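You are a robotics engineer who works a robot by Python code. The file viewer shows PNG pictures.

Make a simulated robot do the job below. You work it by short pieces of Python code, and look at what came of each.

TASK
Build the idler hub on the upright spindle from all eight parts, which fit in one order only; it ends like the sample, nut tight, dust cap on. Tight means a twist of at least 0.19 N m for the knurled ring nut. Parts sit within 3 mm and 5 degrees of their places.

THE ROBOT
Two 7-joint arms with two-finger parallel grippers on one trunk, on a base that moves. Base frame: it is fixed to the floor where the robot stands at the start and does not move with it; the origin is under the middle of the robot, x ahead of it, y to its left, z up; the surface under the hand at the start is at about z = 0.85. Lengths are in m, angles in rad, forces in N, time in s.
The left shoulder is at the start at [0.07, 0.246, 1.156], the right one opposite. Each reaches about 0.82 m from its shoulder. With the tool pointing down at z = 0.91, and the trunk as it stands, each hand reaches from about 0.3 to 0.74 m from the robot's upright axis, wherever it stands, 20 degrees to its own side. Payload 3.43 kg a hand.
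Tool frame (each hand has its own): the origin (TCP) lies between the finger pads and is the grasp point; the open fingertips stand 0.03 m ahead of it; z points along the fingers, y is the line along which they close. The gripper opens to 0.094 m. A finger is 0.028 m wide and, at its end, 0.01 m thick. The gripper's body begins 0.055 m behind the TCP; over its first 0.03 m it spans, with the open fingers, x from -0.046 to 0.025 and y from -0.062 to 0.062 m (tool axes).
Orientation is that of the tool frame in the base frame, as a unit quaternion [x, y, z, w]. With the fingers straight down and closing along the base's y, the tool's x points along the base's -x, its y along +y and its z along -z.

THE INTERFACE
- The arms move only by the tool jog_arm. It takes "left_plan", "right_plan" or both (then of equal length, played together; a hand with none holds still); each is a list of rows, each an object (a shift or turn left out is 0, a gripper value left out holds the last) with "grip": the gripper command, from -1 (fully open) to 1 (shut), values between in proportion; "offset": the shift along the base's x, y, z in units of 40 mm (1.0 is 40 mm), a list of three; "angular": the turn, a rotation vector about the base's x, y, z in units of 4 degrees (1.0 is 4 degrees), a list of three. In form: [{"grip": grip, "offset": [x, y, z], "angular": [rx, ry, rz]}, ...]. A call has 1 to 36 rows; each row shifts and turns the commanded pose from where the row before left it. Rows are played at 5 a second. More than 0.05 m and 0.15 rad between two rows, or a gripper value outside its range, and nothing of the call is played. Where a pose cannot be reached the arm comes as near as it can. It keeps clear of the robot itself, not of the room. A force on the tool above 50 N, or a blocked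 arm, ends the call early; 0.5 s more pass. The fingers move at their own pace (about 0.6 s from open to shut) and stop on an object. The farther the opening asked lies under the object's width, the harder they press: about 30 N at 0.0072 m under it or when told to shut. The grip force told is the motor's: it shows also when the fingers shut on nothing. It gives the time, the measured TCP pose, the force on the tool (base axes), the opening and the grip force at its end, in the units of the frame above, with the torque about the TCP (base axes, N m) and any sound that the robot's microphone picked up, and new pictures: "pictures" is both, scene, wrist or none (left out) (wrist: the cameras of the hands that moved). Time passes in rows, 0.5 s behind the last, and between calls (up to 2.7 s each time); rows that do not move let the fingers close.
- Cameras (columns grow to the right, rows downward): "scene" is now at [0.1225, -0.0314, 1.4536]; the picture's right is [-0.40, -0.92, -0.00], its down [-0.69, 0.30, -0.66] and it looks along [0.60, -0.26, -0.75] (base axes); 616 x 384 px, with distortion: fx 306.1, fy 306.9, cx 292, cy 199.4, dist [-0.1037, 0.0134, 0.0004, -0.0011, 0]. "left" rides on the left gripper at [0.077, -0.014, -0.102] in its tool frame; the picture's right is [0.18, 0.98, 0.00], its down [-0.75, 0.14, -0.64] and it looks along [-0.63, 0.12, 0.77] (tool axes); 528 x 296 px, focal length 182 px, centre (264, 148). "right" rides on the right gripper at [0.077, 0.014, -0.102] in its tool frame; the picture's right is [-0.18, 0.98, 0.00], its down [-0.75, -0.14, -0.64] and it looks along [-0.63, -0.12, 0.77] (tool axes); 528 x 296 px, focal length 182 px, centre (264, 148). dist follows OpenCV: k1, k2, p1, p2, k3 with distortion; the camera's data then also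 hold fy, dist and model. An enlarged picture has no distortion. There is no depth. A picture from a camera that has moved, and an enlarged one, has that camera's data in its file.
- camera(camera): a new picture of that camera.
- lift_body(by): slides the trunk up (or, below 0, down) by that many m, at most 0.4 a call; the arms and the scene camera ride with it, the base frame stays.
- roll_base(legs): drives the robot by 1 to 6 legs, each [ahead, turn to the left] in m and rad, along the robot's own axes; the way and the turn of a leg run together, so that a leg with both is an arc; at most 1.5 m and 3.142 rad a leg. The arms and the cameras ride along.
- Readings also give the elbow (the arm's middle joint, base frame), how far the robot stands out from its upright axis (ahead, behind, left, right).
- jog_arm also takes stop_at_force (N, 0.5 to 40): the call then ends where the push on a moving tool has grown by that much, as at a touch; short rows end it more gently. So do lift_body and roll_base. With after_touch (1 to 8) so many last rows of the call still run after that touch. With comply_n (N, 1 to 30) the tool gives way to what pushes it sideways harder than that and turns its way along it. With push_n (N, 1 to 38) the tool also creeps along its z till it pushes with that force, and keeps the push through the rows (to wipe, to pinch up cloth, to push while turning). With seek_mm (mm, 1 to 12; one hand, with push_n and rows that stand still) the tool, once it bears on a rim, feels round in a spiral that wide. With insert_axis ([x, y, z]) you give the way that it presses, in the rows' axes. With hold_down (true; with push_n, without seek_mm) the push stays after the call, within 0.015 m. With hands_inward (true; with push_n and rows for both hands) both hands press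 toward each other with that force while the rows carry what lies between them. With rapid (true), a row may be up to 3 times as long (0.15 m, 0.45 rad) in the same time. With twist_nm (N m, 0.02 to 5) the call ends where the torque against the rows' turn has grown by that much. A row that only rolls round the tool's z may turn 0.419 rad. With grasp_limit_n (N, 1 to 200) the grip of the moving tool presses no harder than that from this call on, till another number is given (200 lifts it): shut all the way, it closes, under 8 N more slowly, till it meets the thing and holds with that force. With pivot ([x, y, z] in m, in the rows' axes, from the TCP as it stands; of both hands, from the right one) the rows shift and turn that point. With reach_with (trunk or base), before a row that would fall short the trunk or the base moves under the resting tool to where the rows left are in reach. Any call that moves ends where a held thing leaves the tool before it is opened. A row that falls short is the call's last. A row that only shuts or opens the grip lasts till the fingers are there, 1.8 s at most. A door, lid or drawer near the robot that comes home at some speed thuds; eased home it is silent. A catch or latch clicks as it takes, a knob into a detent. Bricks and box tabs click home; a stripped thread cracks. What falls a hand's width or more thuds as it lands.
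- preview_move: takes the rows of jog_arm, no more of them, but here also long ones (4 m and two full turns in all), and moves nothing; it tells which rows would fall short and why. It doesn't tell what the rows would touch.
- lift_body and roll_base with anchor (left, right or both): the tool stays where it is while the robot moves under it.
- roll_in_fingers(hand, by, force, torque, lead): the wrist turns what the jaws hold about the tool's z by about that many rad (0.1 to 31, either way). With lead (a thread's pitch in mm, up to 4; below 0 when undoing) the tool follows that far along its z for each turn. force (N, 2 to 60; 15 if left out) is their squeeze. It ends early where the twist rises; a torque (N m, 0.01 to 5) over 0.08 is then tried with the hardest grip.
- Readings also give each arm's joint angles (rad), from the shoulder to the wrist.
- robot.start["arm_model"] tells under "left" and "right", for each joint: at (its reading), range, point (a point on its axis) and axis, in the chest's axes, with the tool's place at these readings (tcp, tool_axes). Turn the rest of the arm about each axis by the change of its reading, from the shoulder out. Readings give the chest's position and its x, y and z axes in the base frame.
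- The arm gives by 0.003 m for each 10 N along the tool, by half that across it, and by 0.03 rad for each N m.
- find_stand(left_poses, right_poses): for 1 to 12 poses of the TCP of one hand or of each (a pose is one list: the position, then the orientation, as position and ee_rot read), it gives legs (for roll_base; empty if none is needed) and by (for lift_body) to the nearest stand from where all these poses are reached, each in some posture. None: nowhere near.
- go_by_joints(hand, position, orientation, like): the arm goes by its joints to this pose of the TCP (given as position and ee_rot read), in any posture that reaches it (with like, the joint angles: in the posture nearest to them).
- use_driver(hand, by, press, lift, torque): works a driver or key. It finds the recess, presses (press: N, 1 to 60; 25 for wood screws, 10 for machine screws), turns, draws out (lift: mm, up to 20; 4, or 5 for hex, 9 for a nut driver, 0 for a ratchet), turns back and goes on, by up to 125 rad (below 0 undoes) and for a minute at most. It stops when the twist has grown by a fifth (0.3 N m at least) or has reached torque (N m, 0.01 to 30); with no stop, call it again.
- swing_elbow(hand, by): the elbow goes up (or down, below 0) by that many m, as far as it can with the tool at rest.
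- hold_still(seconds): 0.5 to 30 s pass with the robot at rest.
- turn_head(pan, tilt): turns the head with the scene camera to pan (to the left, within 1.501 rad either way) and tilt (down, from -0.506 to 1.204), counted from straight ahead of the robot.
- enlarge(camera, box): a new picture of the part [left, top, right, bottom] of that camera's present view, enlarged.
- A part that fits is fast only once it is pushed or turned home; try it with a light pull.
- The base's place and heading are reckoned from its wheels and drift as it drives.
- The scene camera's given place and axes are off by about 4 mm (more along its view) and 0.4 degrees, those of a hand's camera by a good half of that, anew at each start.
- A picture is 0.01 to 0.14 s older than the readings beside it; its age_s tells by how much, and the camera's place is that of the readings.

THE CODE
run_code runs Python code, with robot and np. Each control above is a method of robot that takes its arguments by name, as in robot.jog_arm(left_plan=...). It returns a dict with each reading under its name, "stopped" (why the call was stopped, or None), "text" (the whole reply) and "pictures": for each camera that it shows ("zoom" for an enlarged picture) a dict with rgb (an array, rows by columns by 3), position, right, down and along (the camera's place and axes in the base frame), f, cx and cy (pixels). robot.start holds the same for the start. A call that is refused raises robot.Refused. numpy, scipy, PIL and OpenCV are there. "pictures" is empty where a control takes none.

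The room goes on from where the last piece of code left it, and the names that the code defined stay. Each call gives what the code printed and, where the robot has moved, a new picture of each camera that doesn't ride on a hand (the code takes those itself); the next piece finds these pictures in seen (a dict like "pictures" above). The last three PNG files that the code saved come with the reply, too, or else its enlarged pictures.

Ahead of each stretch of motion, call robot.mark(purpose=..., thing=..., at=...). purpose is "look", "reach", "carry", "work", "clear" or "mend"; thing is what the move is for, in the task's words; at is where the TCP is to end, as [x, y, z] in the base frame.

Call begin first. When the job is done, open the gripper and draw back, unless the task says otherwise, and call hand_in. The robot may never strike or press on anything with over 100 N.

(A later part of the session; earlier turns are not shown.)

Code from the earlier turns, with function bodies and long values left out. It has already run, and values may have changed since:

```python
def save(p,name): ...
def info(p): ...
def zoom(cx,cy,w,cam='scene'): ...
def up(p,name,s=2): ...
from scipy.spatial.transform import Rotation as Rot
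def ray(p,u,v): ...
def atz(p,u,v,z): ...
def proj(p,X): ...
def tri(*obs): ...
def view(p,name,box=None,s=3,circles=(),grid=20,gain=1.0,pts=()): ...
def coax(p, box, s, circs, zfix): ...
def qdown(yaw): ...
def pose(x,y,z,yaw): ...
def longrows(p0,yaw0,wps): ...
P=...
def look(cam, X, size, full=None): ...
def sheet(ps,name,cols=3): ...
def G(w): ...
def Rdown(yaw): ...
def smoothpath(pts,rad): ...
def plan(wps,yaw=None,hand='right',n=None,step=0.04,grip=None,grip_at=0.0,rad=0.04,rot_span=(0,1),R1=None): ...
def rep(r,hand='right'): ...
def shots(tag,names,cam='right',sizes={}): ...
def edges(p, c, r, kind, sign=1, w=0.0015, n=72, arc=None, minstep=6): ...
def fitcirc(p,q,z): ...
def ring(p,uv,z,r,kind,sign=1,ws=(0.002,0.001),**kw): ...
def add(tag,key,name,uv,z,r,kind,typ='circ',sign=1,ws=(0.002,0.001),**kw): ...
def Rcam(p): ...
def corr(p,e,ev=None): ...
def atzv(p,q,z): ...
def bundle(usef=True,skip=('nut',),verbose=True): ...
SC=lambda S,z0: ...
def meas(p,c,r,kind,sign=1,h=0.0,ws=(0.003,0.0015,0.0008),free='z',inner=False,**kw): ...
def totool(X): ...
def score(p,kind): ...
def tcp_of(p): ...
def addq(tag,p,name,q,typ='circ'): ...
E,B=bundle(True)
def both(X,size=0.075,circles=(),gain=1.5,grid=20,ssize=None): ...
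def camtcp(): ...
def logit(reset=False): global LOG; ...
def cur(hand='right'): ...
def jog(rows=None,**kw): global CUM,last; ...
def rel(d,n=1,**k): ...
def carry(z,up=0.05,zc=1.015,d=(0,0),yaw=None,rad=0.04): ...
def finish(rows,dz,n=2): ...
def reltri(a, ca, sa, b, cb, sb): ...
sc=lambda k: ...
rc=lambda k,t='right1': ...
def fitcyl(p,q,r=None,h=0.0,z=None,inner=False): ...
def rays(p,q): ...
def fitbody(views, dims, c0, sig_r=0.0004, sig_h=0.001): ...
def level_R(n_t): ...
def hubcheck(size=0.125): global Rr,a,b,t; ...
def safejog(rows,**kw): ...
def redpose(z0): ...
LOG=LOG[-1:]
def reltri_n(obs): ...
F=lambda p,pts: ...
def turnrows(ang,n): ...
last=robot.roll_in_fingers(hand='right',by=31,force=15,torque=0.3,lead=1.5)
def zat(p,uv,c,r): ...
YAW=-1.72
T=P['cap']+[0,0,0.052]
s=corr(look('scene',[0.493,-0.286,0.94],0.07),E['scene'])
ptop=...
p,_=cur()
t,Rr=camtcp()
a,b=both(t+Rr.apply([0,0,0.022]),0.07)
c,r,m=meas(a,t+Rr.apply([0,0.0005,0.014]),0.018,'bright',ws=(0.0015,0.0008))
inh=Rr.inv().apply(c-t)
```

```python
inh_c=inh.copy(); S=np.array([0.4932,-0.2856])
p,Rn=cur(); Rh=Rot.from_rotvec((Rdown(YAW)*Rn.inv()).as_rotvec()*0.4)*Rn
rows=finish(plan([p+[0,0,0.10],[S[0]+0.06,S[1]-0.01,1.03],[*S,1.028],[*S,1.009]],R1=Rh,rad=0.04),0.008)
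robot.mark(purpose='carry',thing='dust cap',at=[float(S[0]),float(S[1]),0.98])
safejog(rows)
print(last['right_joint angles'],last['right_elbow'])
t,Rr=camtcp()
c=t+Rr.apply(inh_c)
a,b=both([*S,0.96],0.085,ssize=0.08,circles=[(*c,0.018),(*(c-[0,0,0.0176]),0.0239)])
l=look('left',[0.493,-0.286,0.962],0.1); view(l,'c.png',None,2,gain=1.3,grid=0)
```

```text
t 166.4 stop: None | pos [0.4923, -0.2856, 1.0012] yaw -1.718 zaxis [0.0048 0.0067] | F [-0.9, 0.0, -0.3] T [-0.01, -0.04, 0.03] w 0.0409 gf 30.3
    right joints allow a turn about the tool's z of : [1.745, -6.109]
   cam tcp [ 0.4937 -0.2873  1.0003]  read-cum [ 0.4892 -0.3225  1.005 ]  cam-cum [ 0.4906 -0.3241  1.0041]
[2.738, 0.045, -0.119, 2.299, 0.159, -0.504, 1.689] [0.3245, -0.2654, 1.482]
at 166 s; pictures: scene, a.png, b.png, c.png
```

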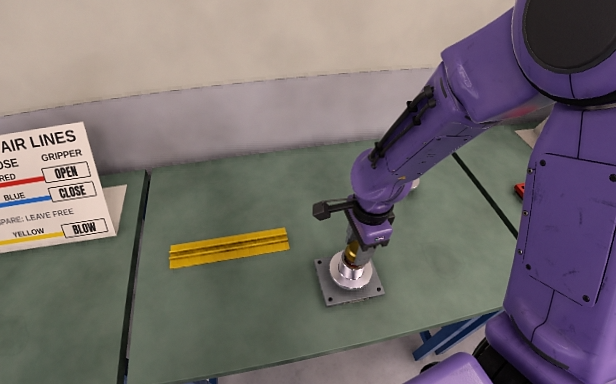

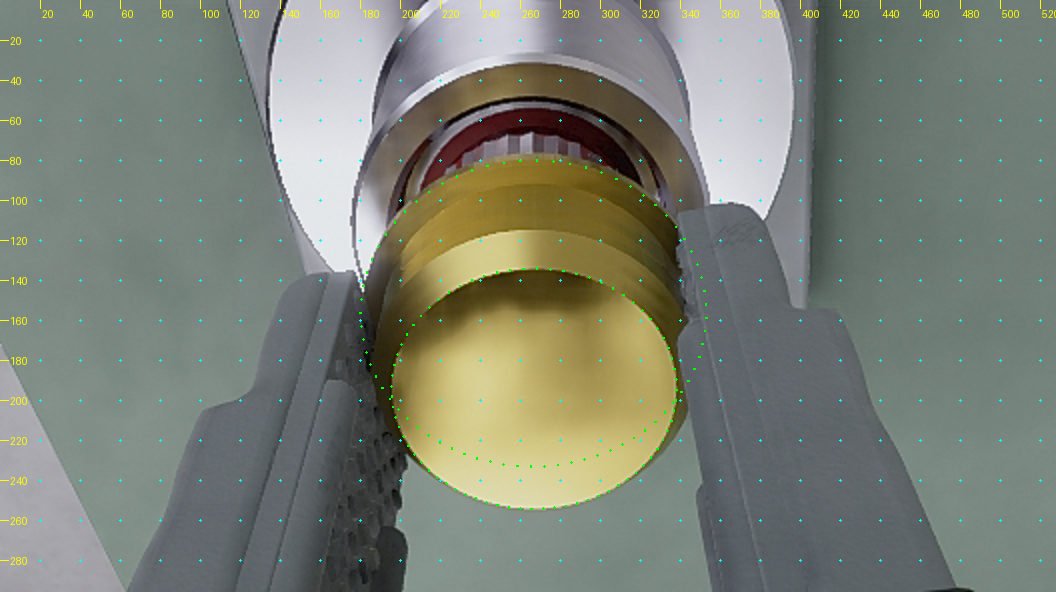

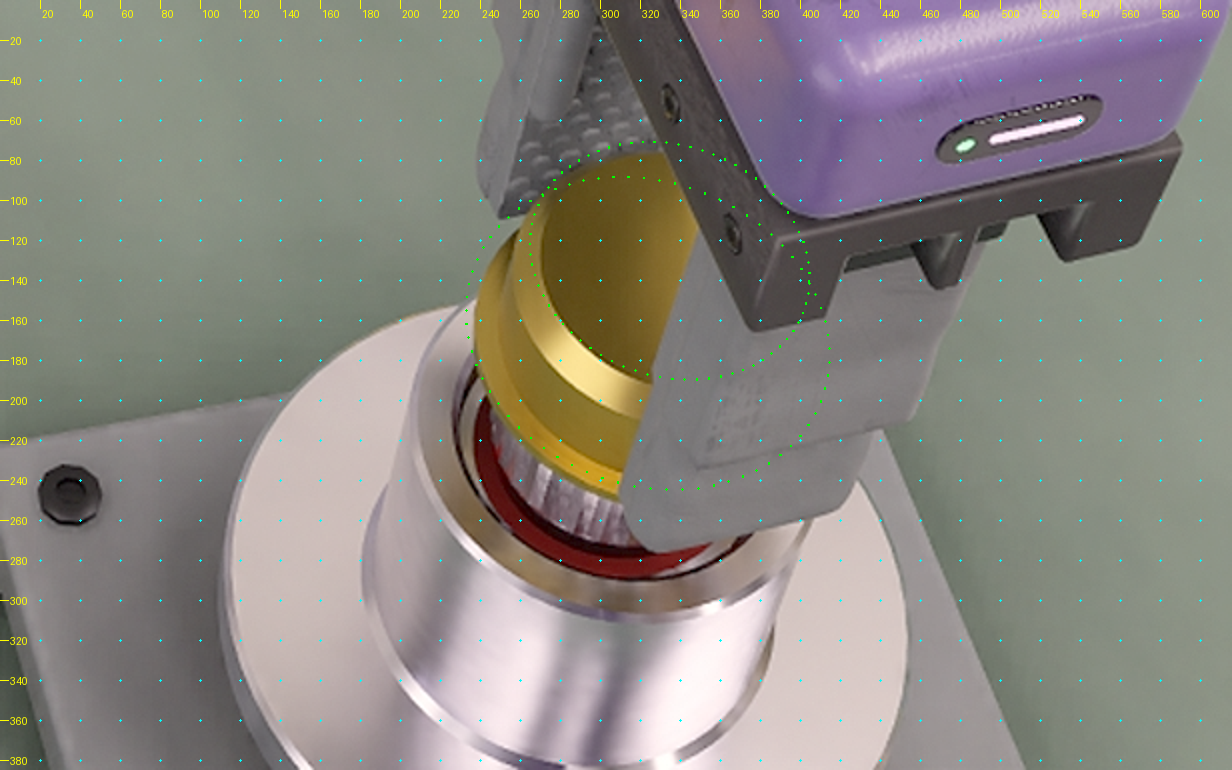

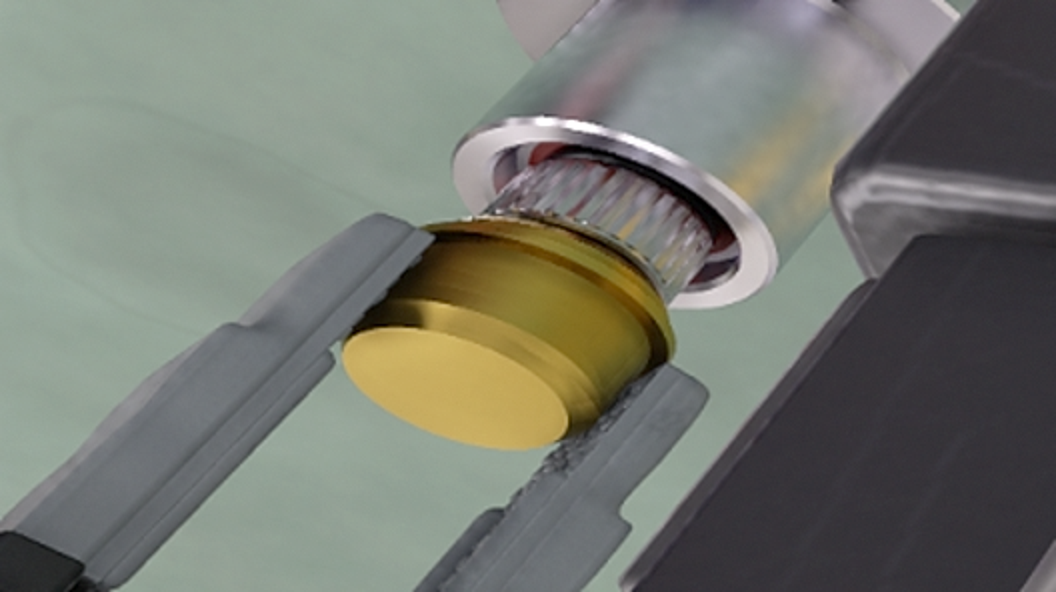

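```python
lc=corr(l,E['left']); z=c[2]
ha=F(a,[(351,225),(368,155),(410,98),(470,62),(532,52),(595,62),(655,98),(695,155),(710,200),(362,285)])
hb=F(b,[(409,410),(420,350),(455,306),(428,485),(490,565),(570,608),(645,622),(730,604),(790,558)])
nb=F(b,[(541,262),(552,213),(590,172),(640,154),(556,312),(597,358),(648,382)])
hl=F(lc,[(452,165),(472,131),(538,116),(633,132),(723,182),(773,242),(775,277),(748,304),(698,309),(462,202)])
nl=F(lc,[(342,358),(358,334),(410,326),(485,346),(548,385),(569,422),(550,446),(500,450),(425,431),(365,395)])
print(ha,hb,nb,hl,nl,sep='\n')
O=[(a,c,ha[0]),(b,nb[0],hb[0]),(lc,nl[0],hl[0])]
print(reltri_n(O),reltri_n(O[:2]),reltri_n([O[0],O[2]]))
```

```text
(array([ 0.50104528, -0.26641374,  0.98605844]), np.float64(0.02047771352499447), 0.07183143136713088)
(array([ 0.47473676, -0.2674784 ,  0.98605844]), np.float64(0.026108972719933683), 0.08474214639357311)
(array([ 0.49206588, -0.28751779,  0.98605844]), np.float64(0.01813127092050519), 0.05839359672813599)
(array([ 0.49476877, -0.20790769,  0.98605844]), np.float64(0.025044624170344736), 0.18182801655342723)
(array([ 0.49395725, -0.2828551 ,  0.98605844]), np.float64(0.018080520781719133), 0.07851749540487529)
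(array([  0.39,   1.98, -41.36]), array([0.54])) (array([  0.51,   2.1 , -40.92]), array([0.29])) (array([  0.25,   2.01, -41.57]), array([0.24]))
at 166 s; pictures: none, as the robot has not moved
```

```python
safejog(rel([0.0004,0.002,-0.001],1)+rel([0,0,-0.023],8),stop_at_force=6)
t,Rr=camtcp()
c=t+Rr.apply(inh_c)
a,b=both([*S,0.955],0.085,ssize=0.08,circles=[(*c,0.018),(*(c-[0,0,0.0176]),0.0239)])
l=look('left',[0.493,-0.286,0.955],0.1); view(l,'c.png',None,2,gain=1.3,grid=0)
```

```text
t 168.9 stop: stopped in row 9 (right hand): the force on the tool changed by as much as was asked; the commanded pose now lies on the row's line, as far along as the tool got | pos [0.4941, -0.2842, 0.983] yaw -1.719 zaxis [0.0019 0.0069] | F [0.4, -0.6, 0.8] T [-0.02, -0.02, 0.01] w 0.0409 gf 30.2
    right joints allow a turn about the tool's z of : [1.92, -5.934]
    stopped in row 9 (right hand) : the force on the tool changed by as much as was asked; the commanded pose now lies on the row's line, as far along as the tool got
   cam tcp [ 0.4926 -0.2841  0.9817]  read-cum [ 0.4906 -0.3231  1.0108]  cam-cum [ 0.4891 -0.323   1.0095]
at 169 s; pictures: scene, a.png, b.png, c.png
```

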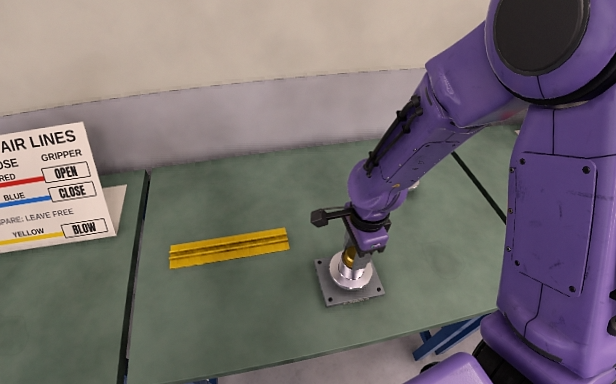

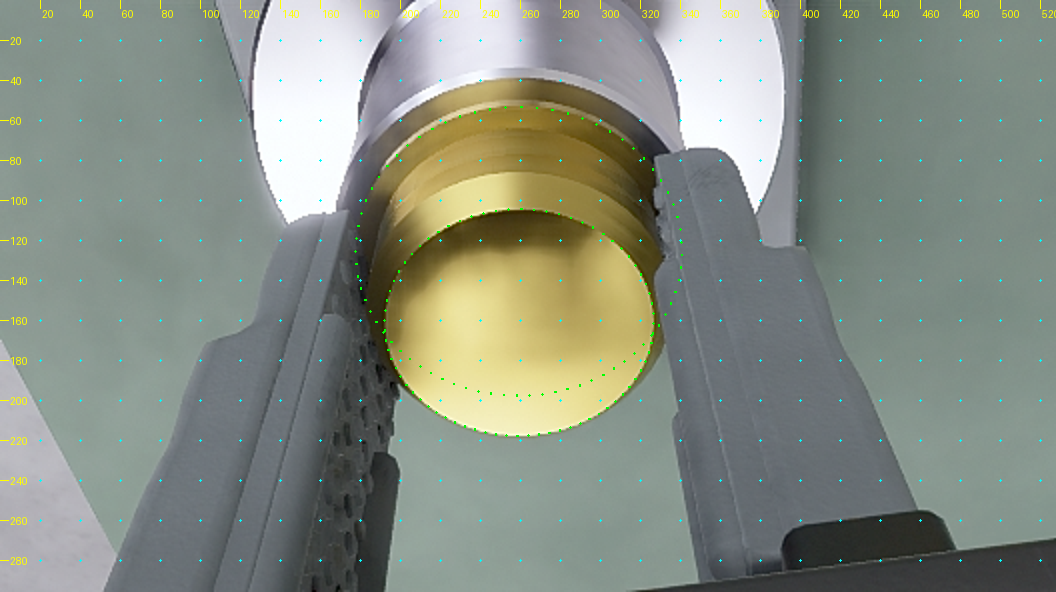

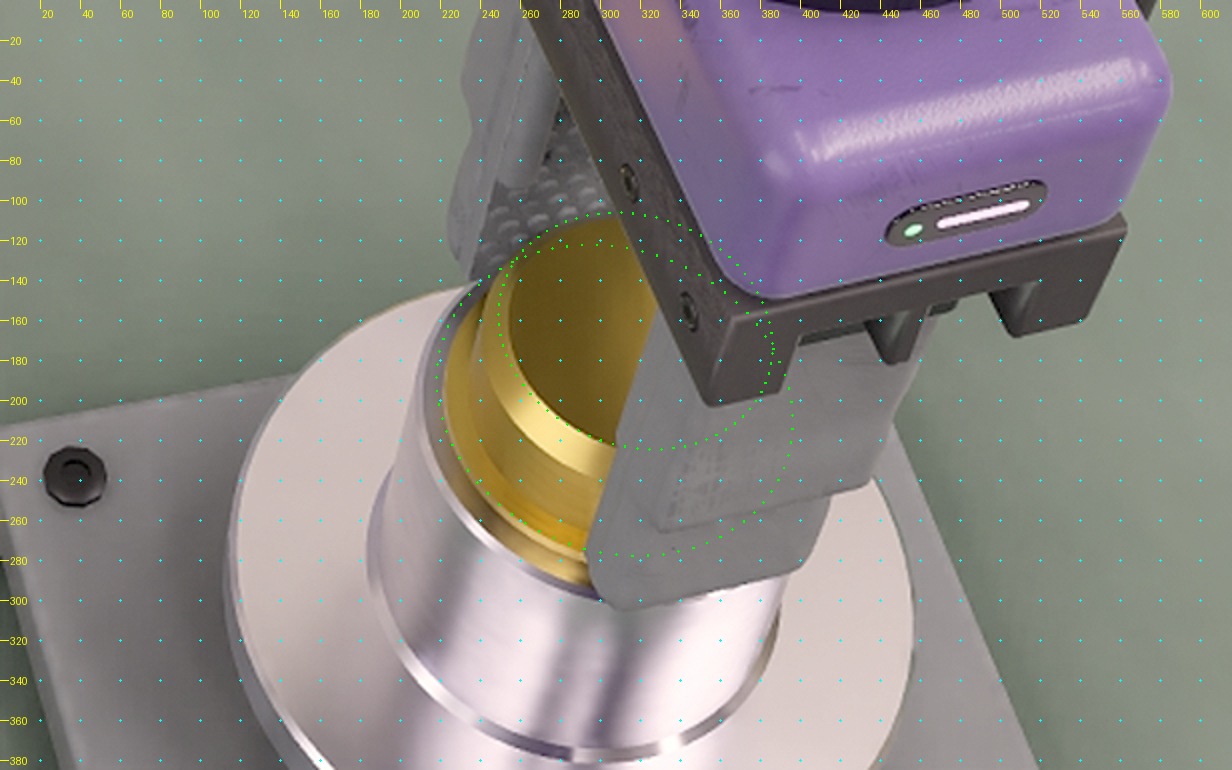

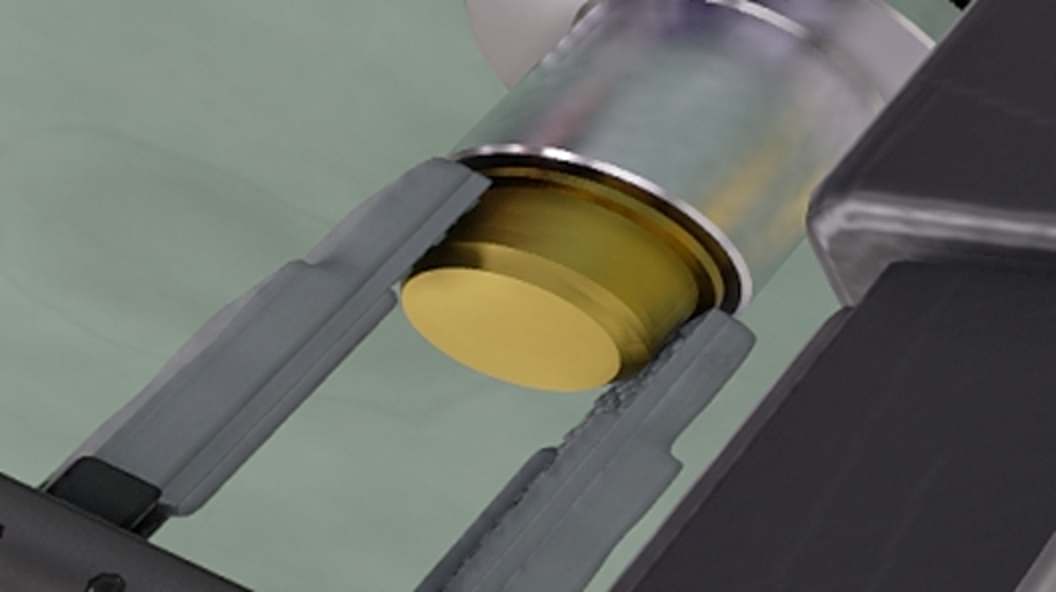

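```python
robot.mark(purpose='work',thing='dust cap',at=[0.4934,-0.2842,0.980])
jog(rel([0,0,0],8),push_n=30)
t,Rr=camtcp()
c=t+Rr.apply(inh_c)
a,b=both([*S,0.955],0.085,ssize=0.08,circles=[(*c,0.018),(*(c-[0,0,0.0176]),0.0239)])
l=look('left',[0.493,-0.286,0.955],0.1); view(l,'c.png',None,2,gain=1.3,grid=0)
```

```text
t 171.0 stop: None | pos [0.4928, -0.2855, 0.9779] yaw -1.719 zaxis [0.003  0.0026] | F [-1.9, -1.8, 29.2] T [-0.07, 0.27, 0.01] w 0.0409 gf 30.2
    left_mean force : [-0.11, -0.03, 0.06]
    right_mean force : [-0.42, -2.91, 21.81]
    right joints allow a turn about the tool's z of : [1.92, -5.934]
    heard : snap
   cam tcp [ 0.4937 -0.2843  0.9784]  read-cum [ 0.4893 -0.3244  1.0057]  cam-cum [ 0.4902 -0.3232  1.0062]
at 171 s; pictures: scene, a.png, b.png, c.png
```

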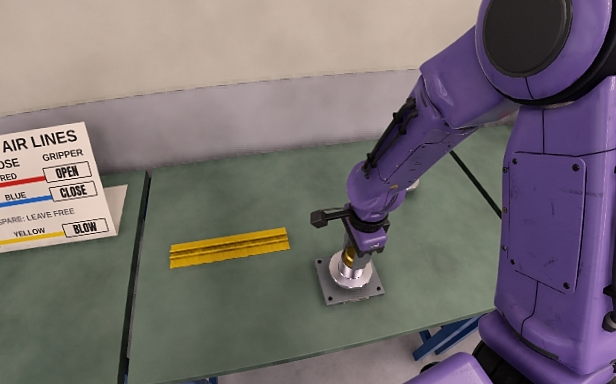

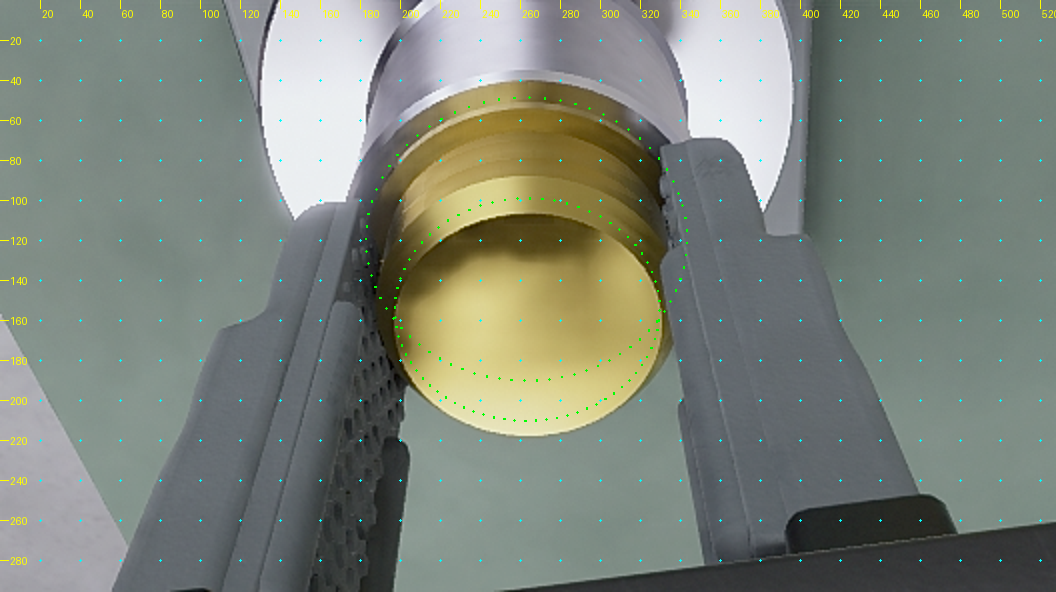

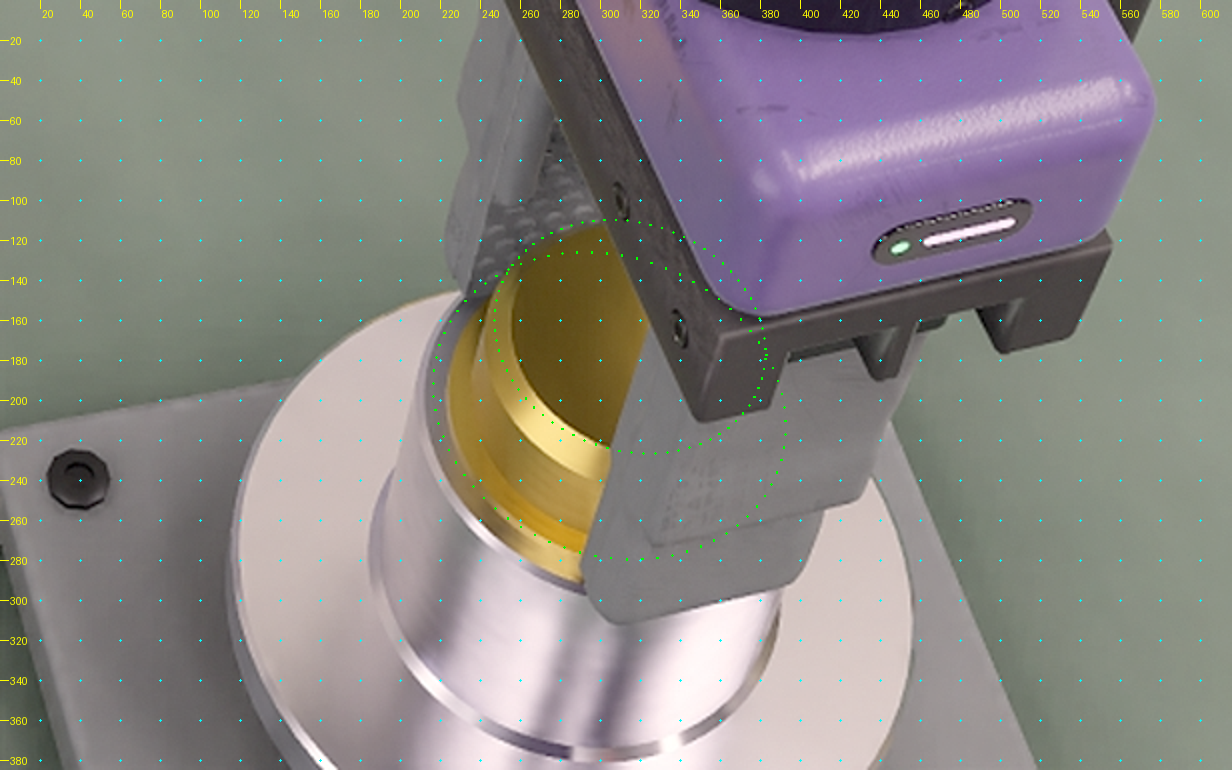

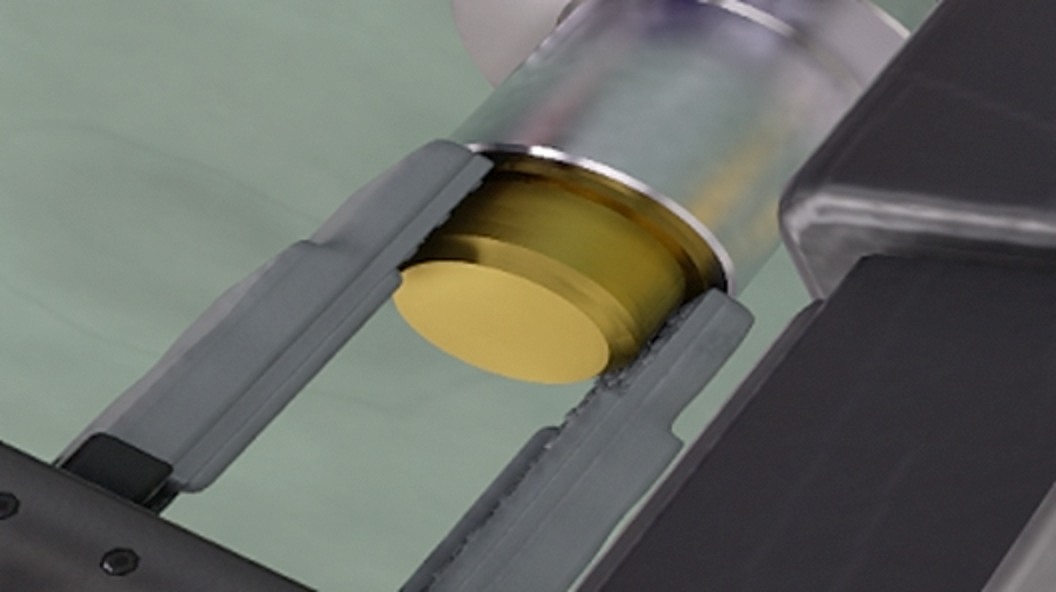

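```python
last=robot.hold_still(seconds=0.5); rep(last); logit(True)
```

```text
t 171.5 stop: None | pos [0.4928, -0.2855, 0.9779] yaw -1.719 zaxis [0.003  0.0026] | F [-2.6, -2.3, 30.3] T [-0.03, 0.31, 0.01] w 0.0409 gf 30.3
    left_mean force : [-0.1, 0.04, 0.29]
    right_mean force : [-2.21, -1.99, 30.17]
   cam tcp [ 0.4937 -0.2843  0.9784]  read-cum [ 0.4893 -0.3244  1.0057]  cam-cum [ 0.4902 -0.3232  1.0062]
at 172 s; pictures: scene
```

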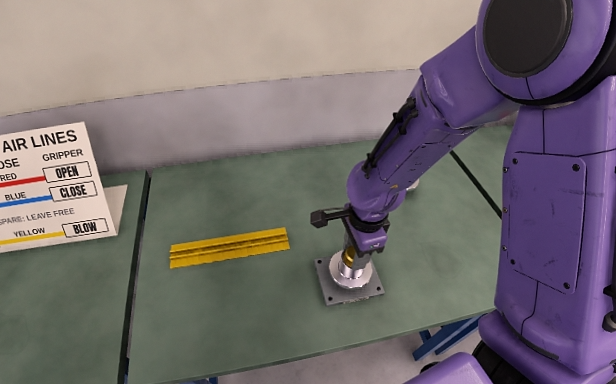

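```python
robot.mark(purpose='work',thing='dust cap',at=[0.4932,-0.285,0.9795])
jog(rel([0,0,0.0012],1)+[{},{}]); Fz=last['right_ft_force'][2]
if Fz>10:
    jog(rel([0,0,(Fz-3)*0.0003],2)+[{},{}]); Fz=last['right_ft_force'][2]
if Fz>-2:
    jog(rel([0,0,(Fz+3)*0.0003],1)+[{},{},{}])
```

```text
t 172.2 stop: None | pos [0.4928, -0.2855, 0.9779] yaw -1.719 zaxis [0.003  0.0026] | F [-0.5, -2.2, 27.2] T [-0.07, 0.21, 0.0] w 0.0409 gf 30.2
    left_mean force : [-0.22, 0.1, 0.12]
    right_mean force : [-1.26, -1.52, 24.54]
    right joints allow a turn about the tool's z of : [1.92, -5.934]
   cam tcp [ 0.4937 -0.2843  0.9784]  read-cum [ 0.4893 -0.3244  1.0045]  cam-cum [ 0.4902 -0.3232  1.005 ]
t 173.1 stop: None | pos [0.4928, -0.2855, 0.9779] yaw -1.719 zaxis [0.003  0.0026] | F [-0.3, -1.4, 7.5] T [-0.08, 0.11, 0.0] w 0.0409 gf 29.7
    left_mean force : [0.0, 0.11, 0.09]
    right_mean force : [-0.3, -0.63, 8.81]
    right joints allow a turn about the tool's z of : [1.92, -5.934]
   cam tcp [ 0.4938 -0.2844  0.9784]  read-cum [ 0.4893 -0.3244  0.9972]  cam-cum [ 0.4902 -0.3233  0.9978]
t 174.0 stop: None | pos [0.4928, -0.2856, 0.9779] yaw -1.719 zaxis [0.0017 0.0041] | F [-0.3, 0.7, -2.7] T [-0.1, 0.05, -0.03] w 0.0409 gf 30.0
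    left_mean force : [0.03, -0.04, -0.09]
    right_mean force : [-0.19, -0.05, -2.1]
    right joints allow a turn about the tool's z of : [1.92, -5.934]
   cam tcp [ 0.4938 -0.2844  0.9784]  read-cum [ 0.4893 -0.3245  0.9941]  cam-cum [ 0.4903 -0.3233  0.9946]
at 174 s; pictures: scene
```

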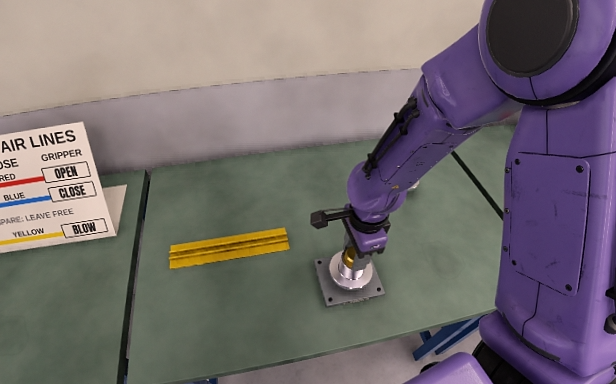

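```python
LOG=LOG[-1:]
robot.mark(purpose='clear',thing='dust cap',at=[0.51,-0.43,1.10])
jog([{'grip':G(0.066)}])
p,_=cur()
safejog(plan([[p[0],p[1],1.05],[0.51,-0.43,1.10]],None,rad=0.035,grip=-1))
s=corr(look('scene',[0.493,-0.286,0.925],0.125),E['scene']); view(s,'a.png',None,2,gain=1.4)
s2=corr(look('scene',[0.686,-0.581,0.915],0.125),E['scene']); view(s2,'b.png',None,2,gain=1.4)
l=corr(look('left',[0.493,-0.286,0.935],0.15),E['left']); view(l,'c.png',None,2,gain=1.3,grid=0)
```

```text
t 174.7 stop: None | pos [0.4939, -0.2833, 0.9776] yaw -1.719 zaxis [0.0017 0.0041] | F [-0.1, 0.1, 0.1] T [-0.02, 0.01, -0.03] w 0.0658 gf 0.0
    left_mean force : [0.06, 0.32, -0.06]
    right_mean force : [-0.14, 0.19, -1.41]
    right joints allow a turn about the tool's z of : [1.92, -5.934]
   cam tcp [ 0.4944 -0.2844  0.9777]  read-cum [ 0.4904 -0.3222  0.9938]  cam-cum [ 0.4909 -0.3233  0.9938]
t 176.8 stop: None | pos [0.5106, -0.4294, 1.1014] yaw -1.719 zaxis [0.0017 0.0041] | F [-0.4, 0.4, 0.9] T [-0.01, 0.03, 0.0] w 0.0937 gf 0.0
    right joints allow a turn about the tool's z of : [1.92, -4.538]
   cam tcp [ 0.5094 -0.4293  1.1007]  read-cum [ 0.4908 -0.3225  0.9954]  cam-cum [ 0.4896 -0.3224  0.9947]
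at 177 s; pictures: scene, a.png, b.png, c.png
```

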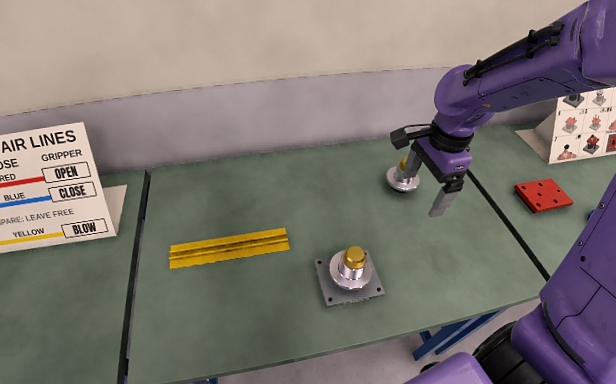

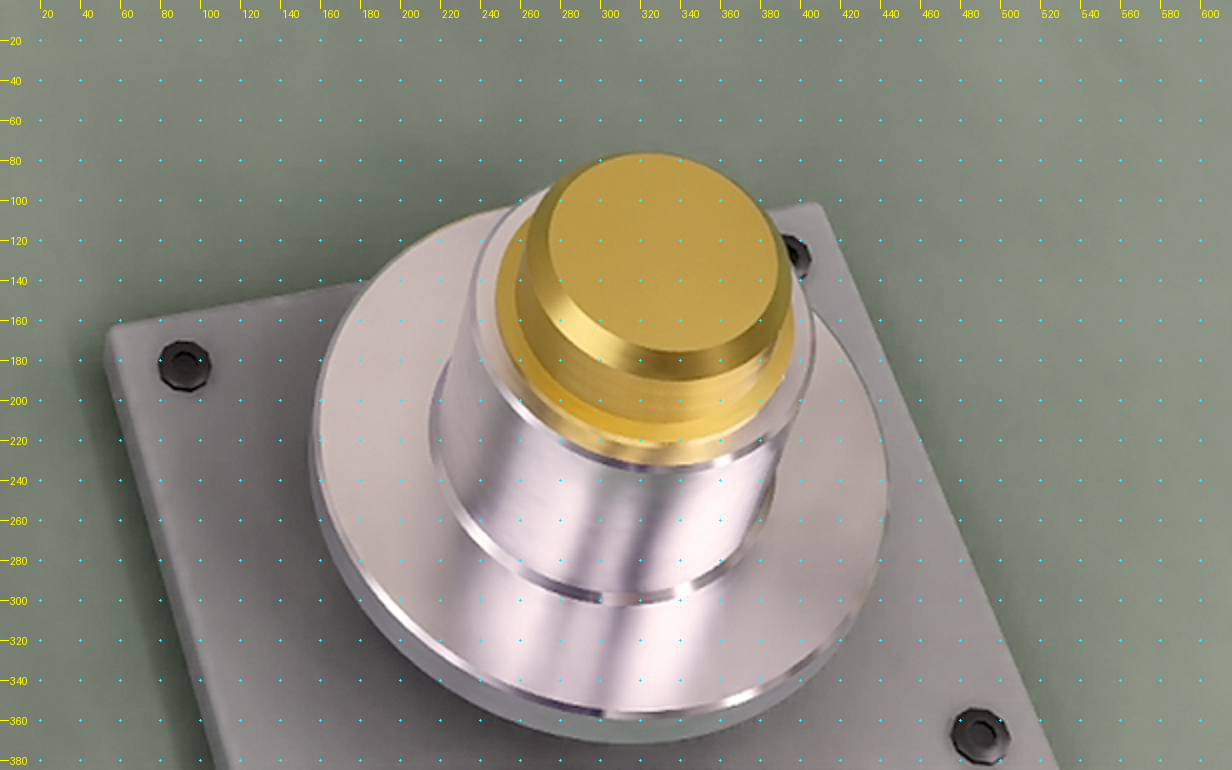

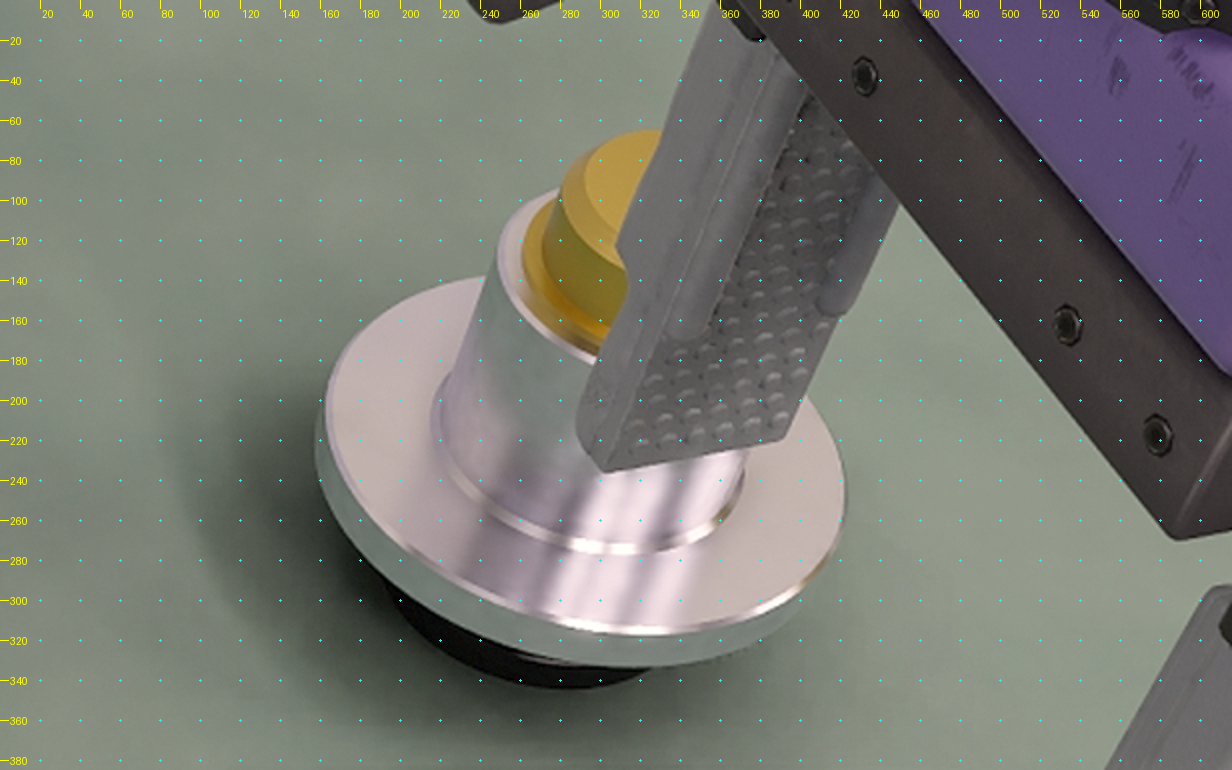

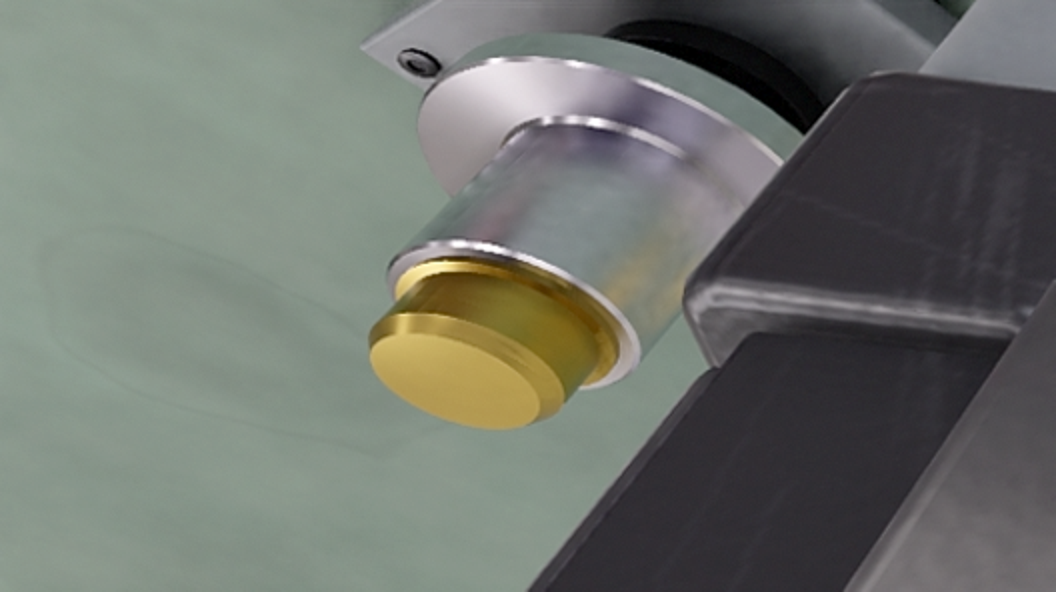

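```python
_=coax(l,(0,0),2,{'top':[(370,358),(383,339),(422,333),(478,348),(524,377),(540,405),(526,425),(488,429),(432,414),(387,386)],
'hubtop':[(387,278),(403,251),(455,240),(530,252),(600,292),(638,340),(638,362),(618,383)],
'fl_top':[(417,120),(440,76),(520,56),(630,76),(720,119),(780,165),(440,182)],
'col1_bot':[(610,32),(660,18),(730,34),(790,72),(825,105)]},0.9665)
_=coax(s,(0,0),2,{'top':[(549,240),(575,180),(648,153),(730,185),(778,265),(752,327),(680,351),(595,318)],
'hubtop':[(470,300),(492,230),(500,385),(570,449),(660,473),(750,448),(805,385),(816,335)],
'fl_top':[(314,420),(350,305),(450,222),(350,560),(470,675),(640,718),(790,670),(870,575),(888,480),(860,370)]},0.9665)
```

```text
axis [ 0.4931 -0.2807] rms 0.46
   top dia 35.8 z 0.9665
   hubtop dia 55.4 z 0.9452
   fl_top dia 96.0 z 0.9025
   col1_bot dia 58.8 z 0.8659
axis [ 0.4922 -0.2848] rms 0.34
   top dia 35.6 z 0.9665
   hubtop dia 55.4 z 0.9459
   fl_top dia 97.4 z 0.9020
at 177 s; pictures: none, as the robot has not moved
```

Request:
hand_in()

```text
Handed in.
```

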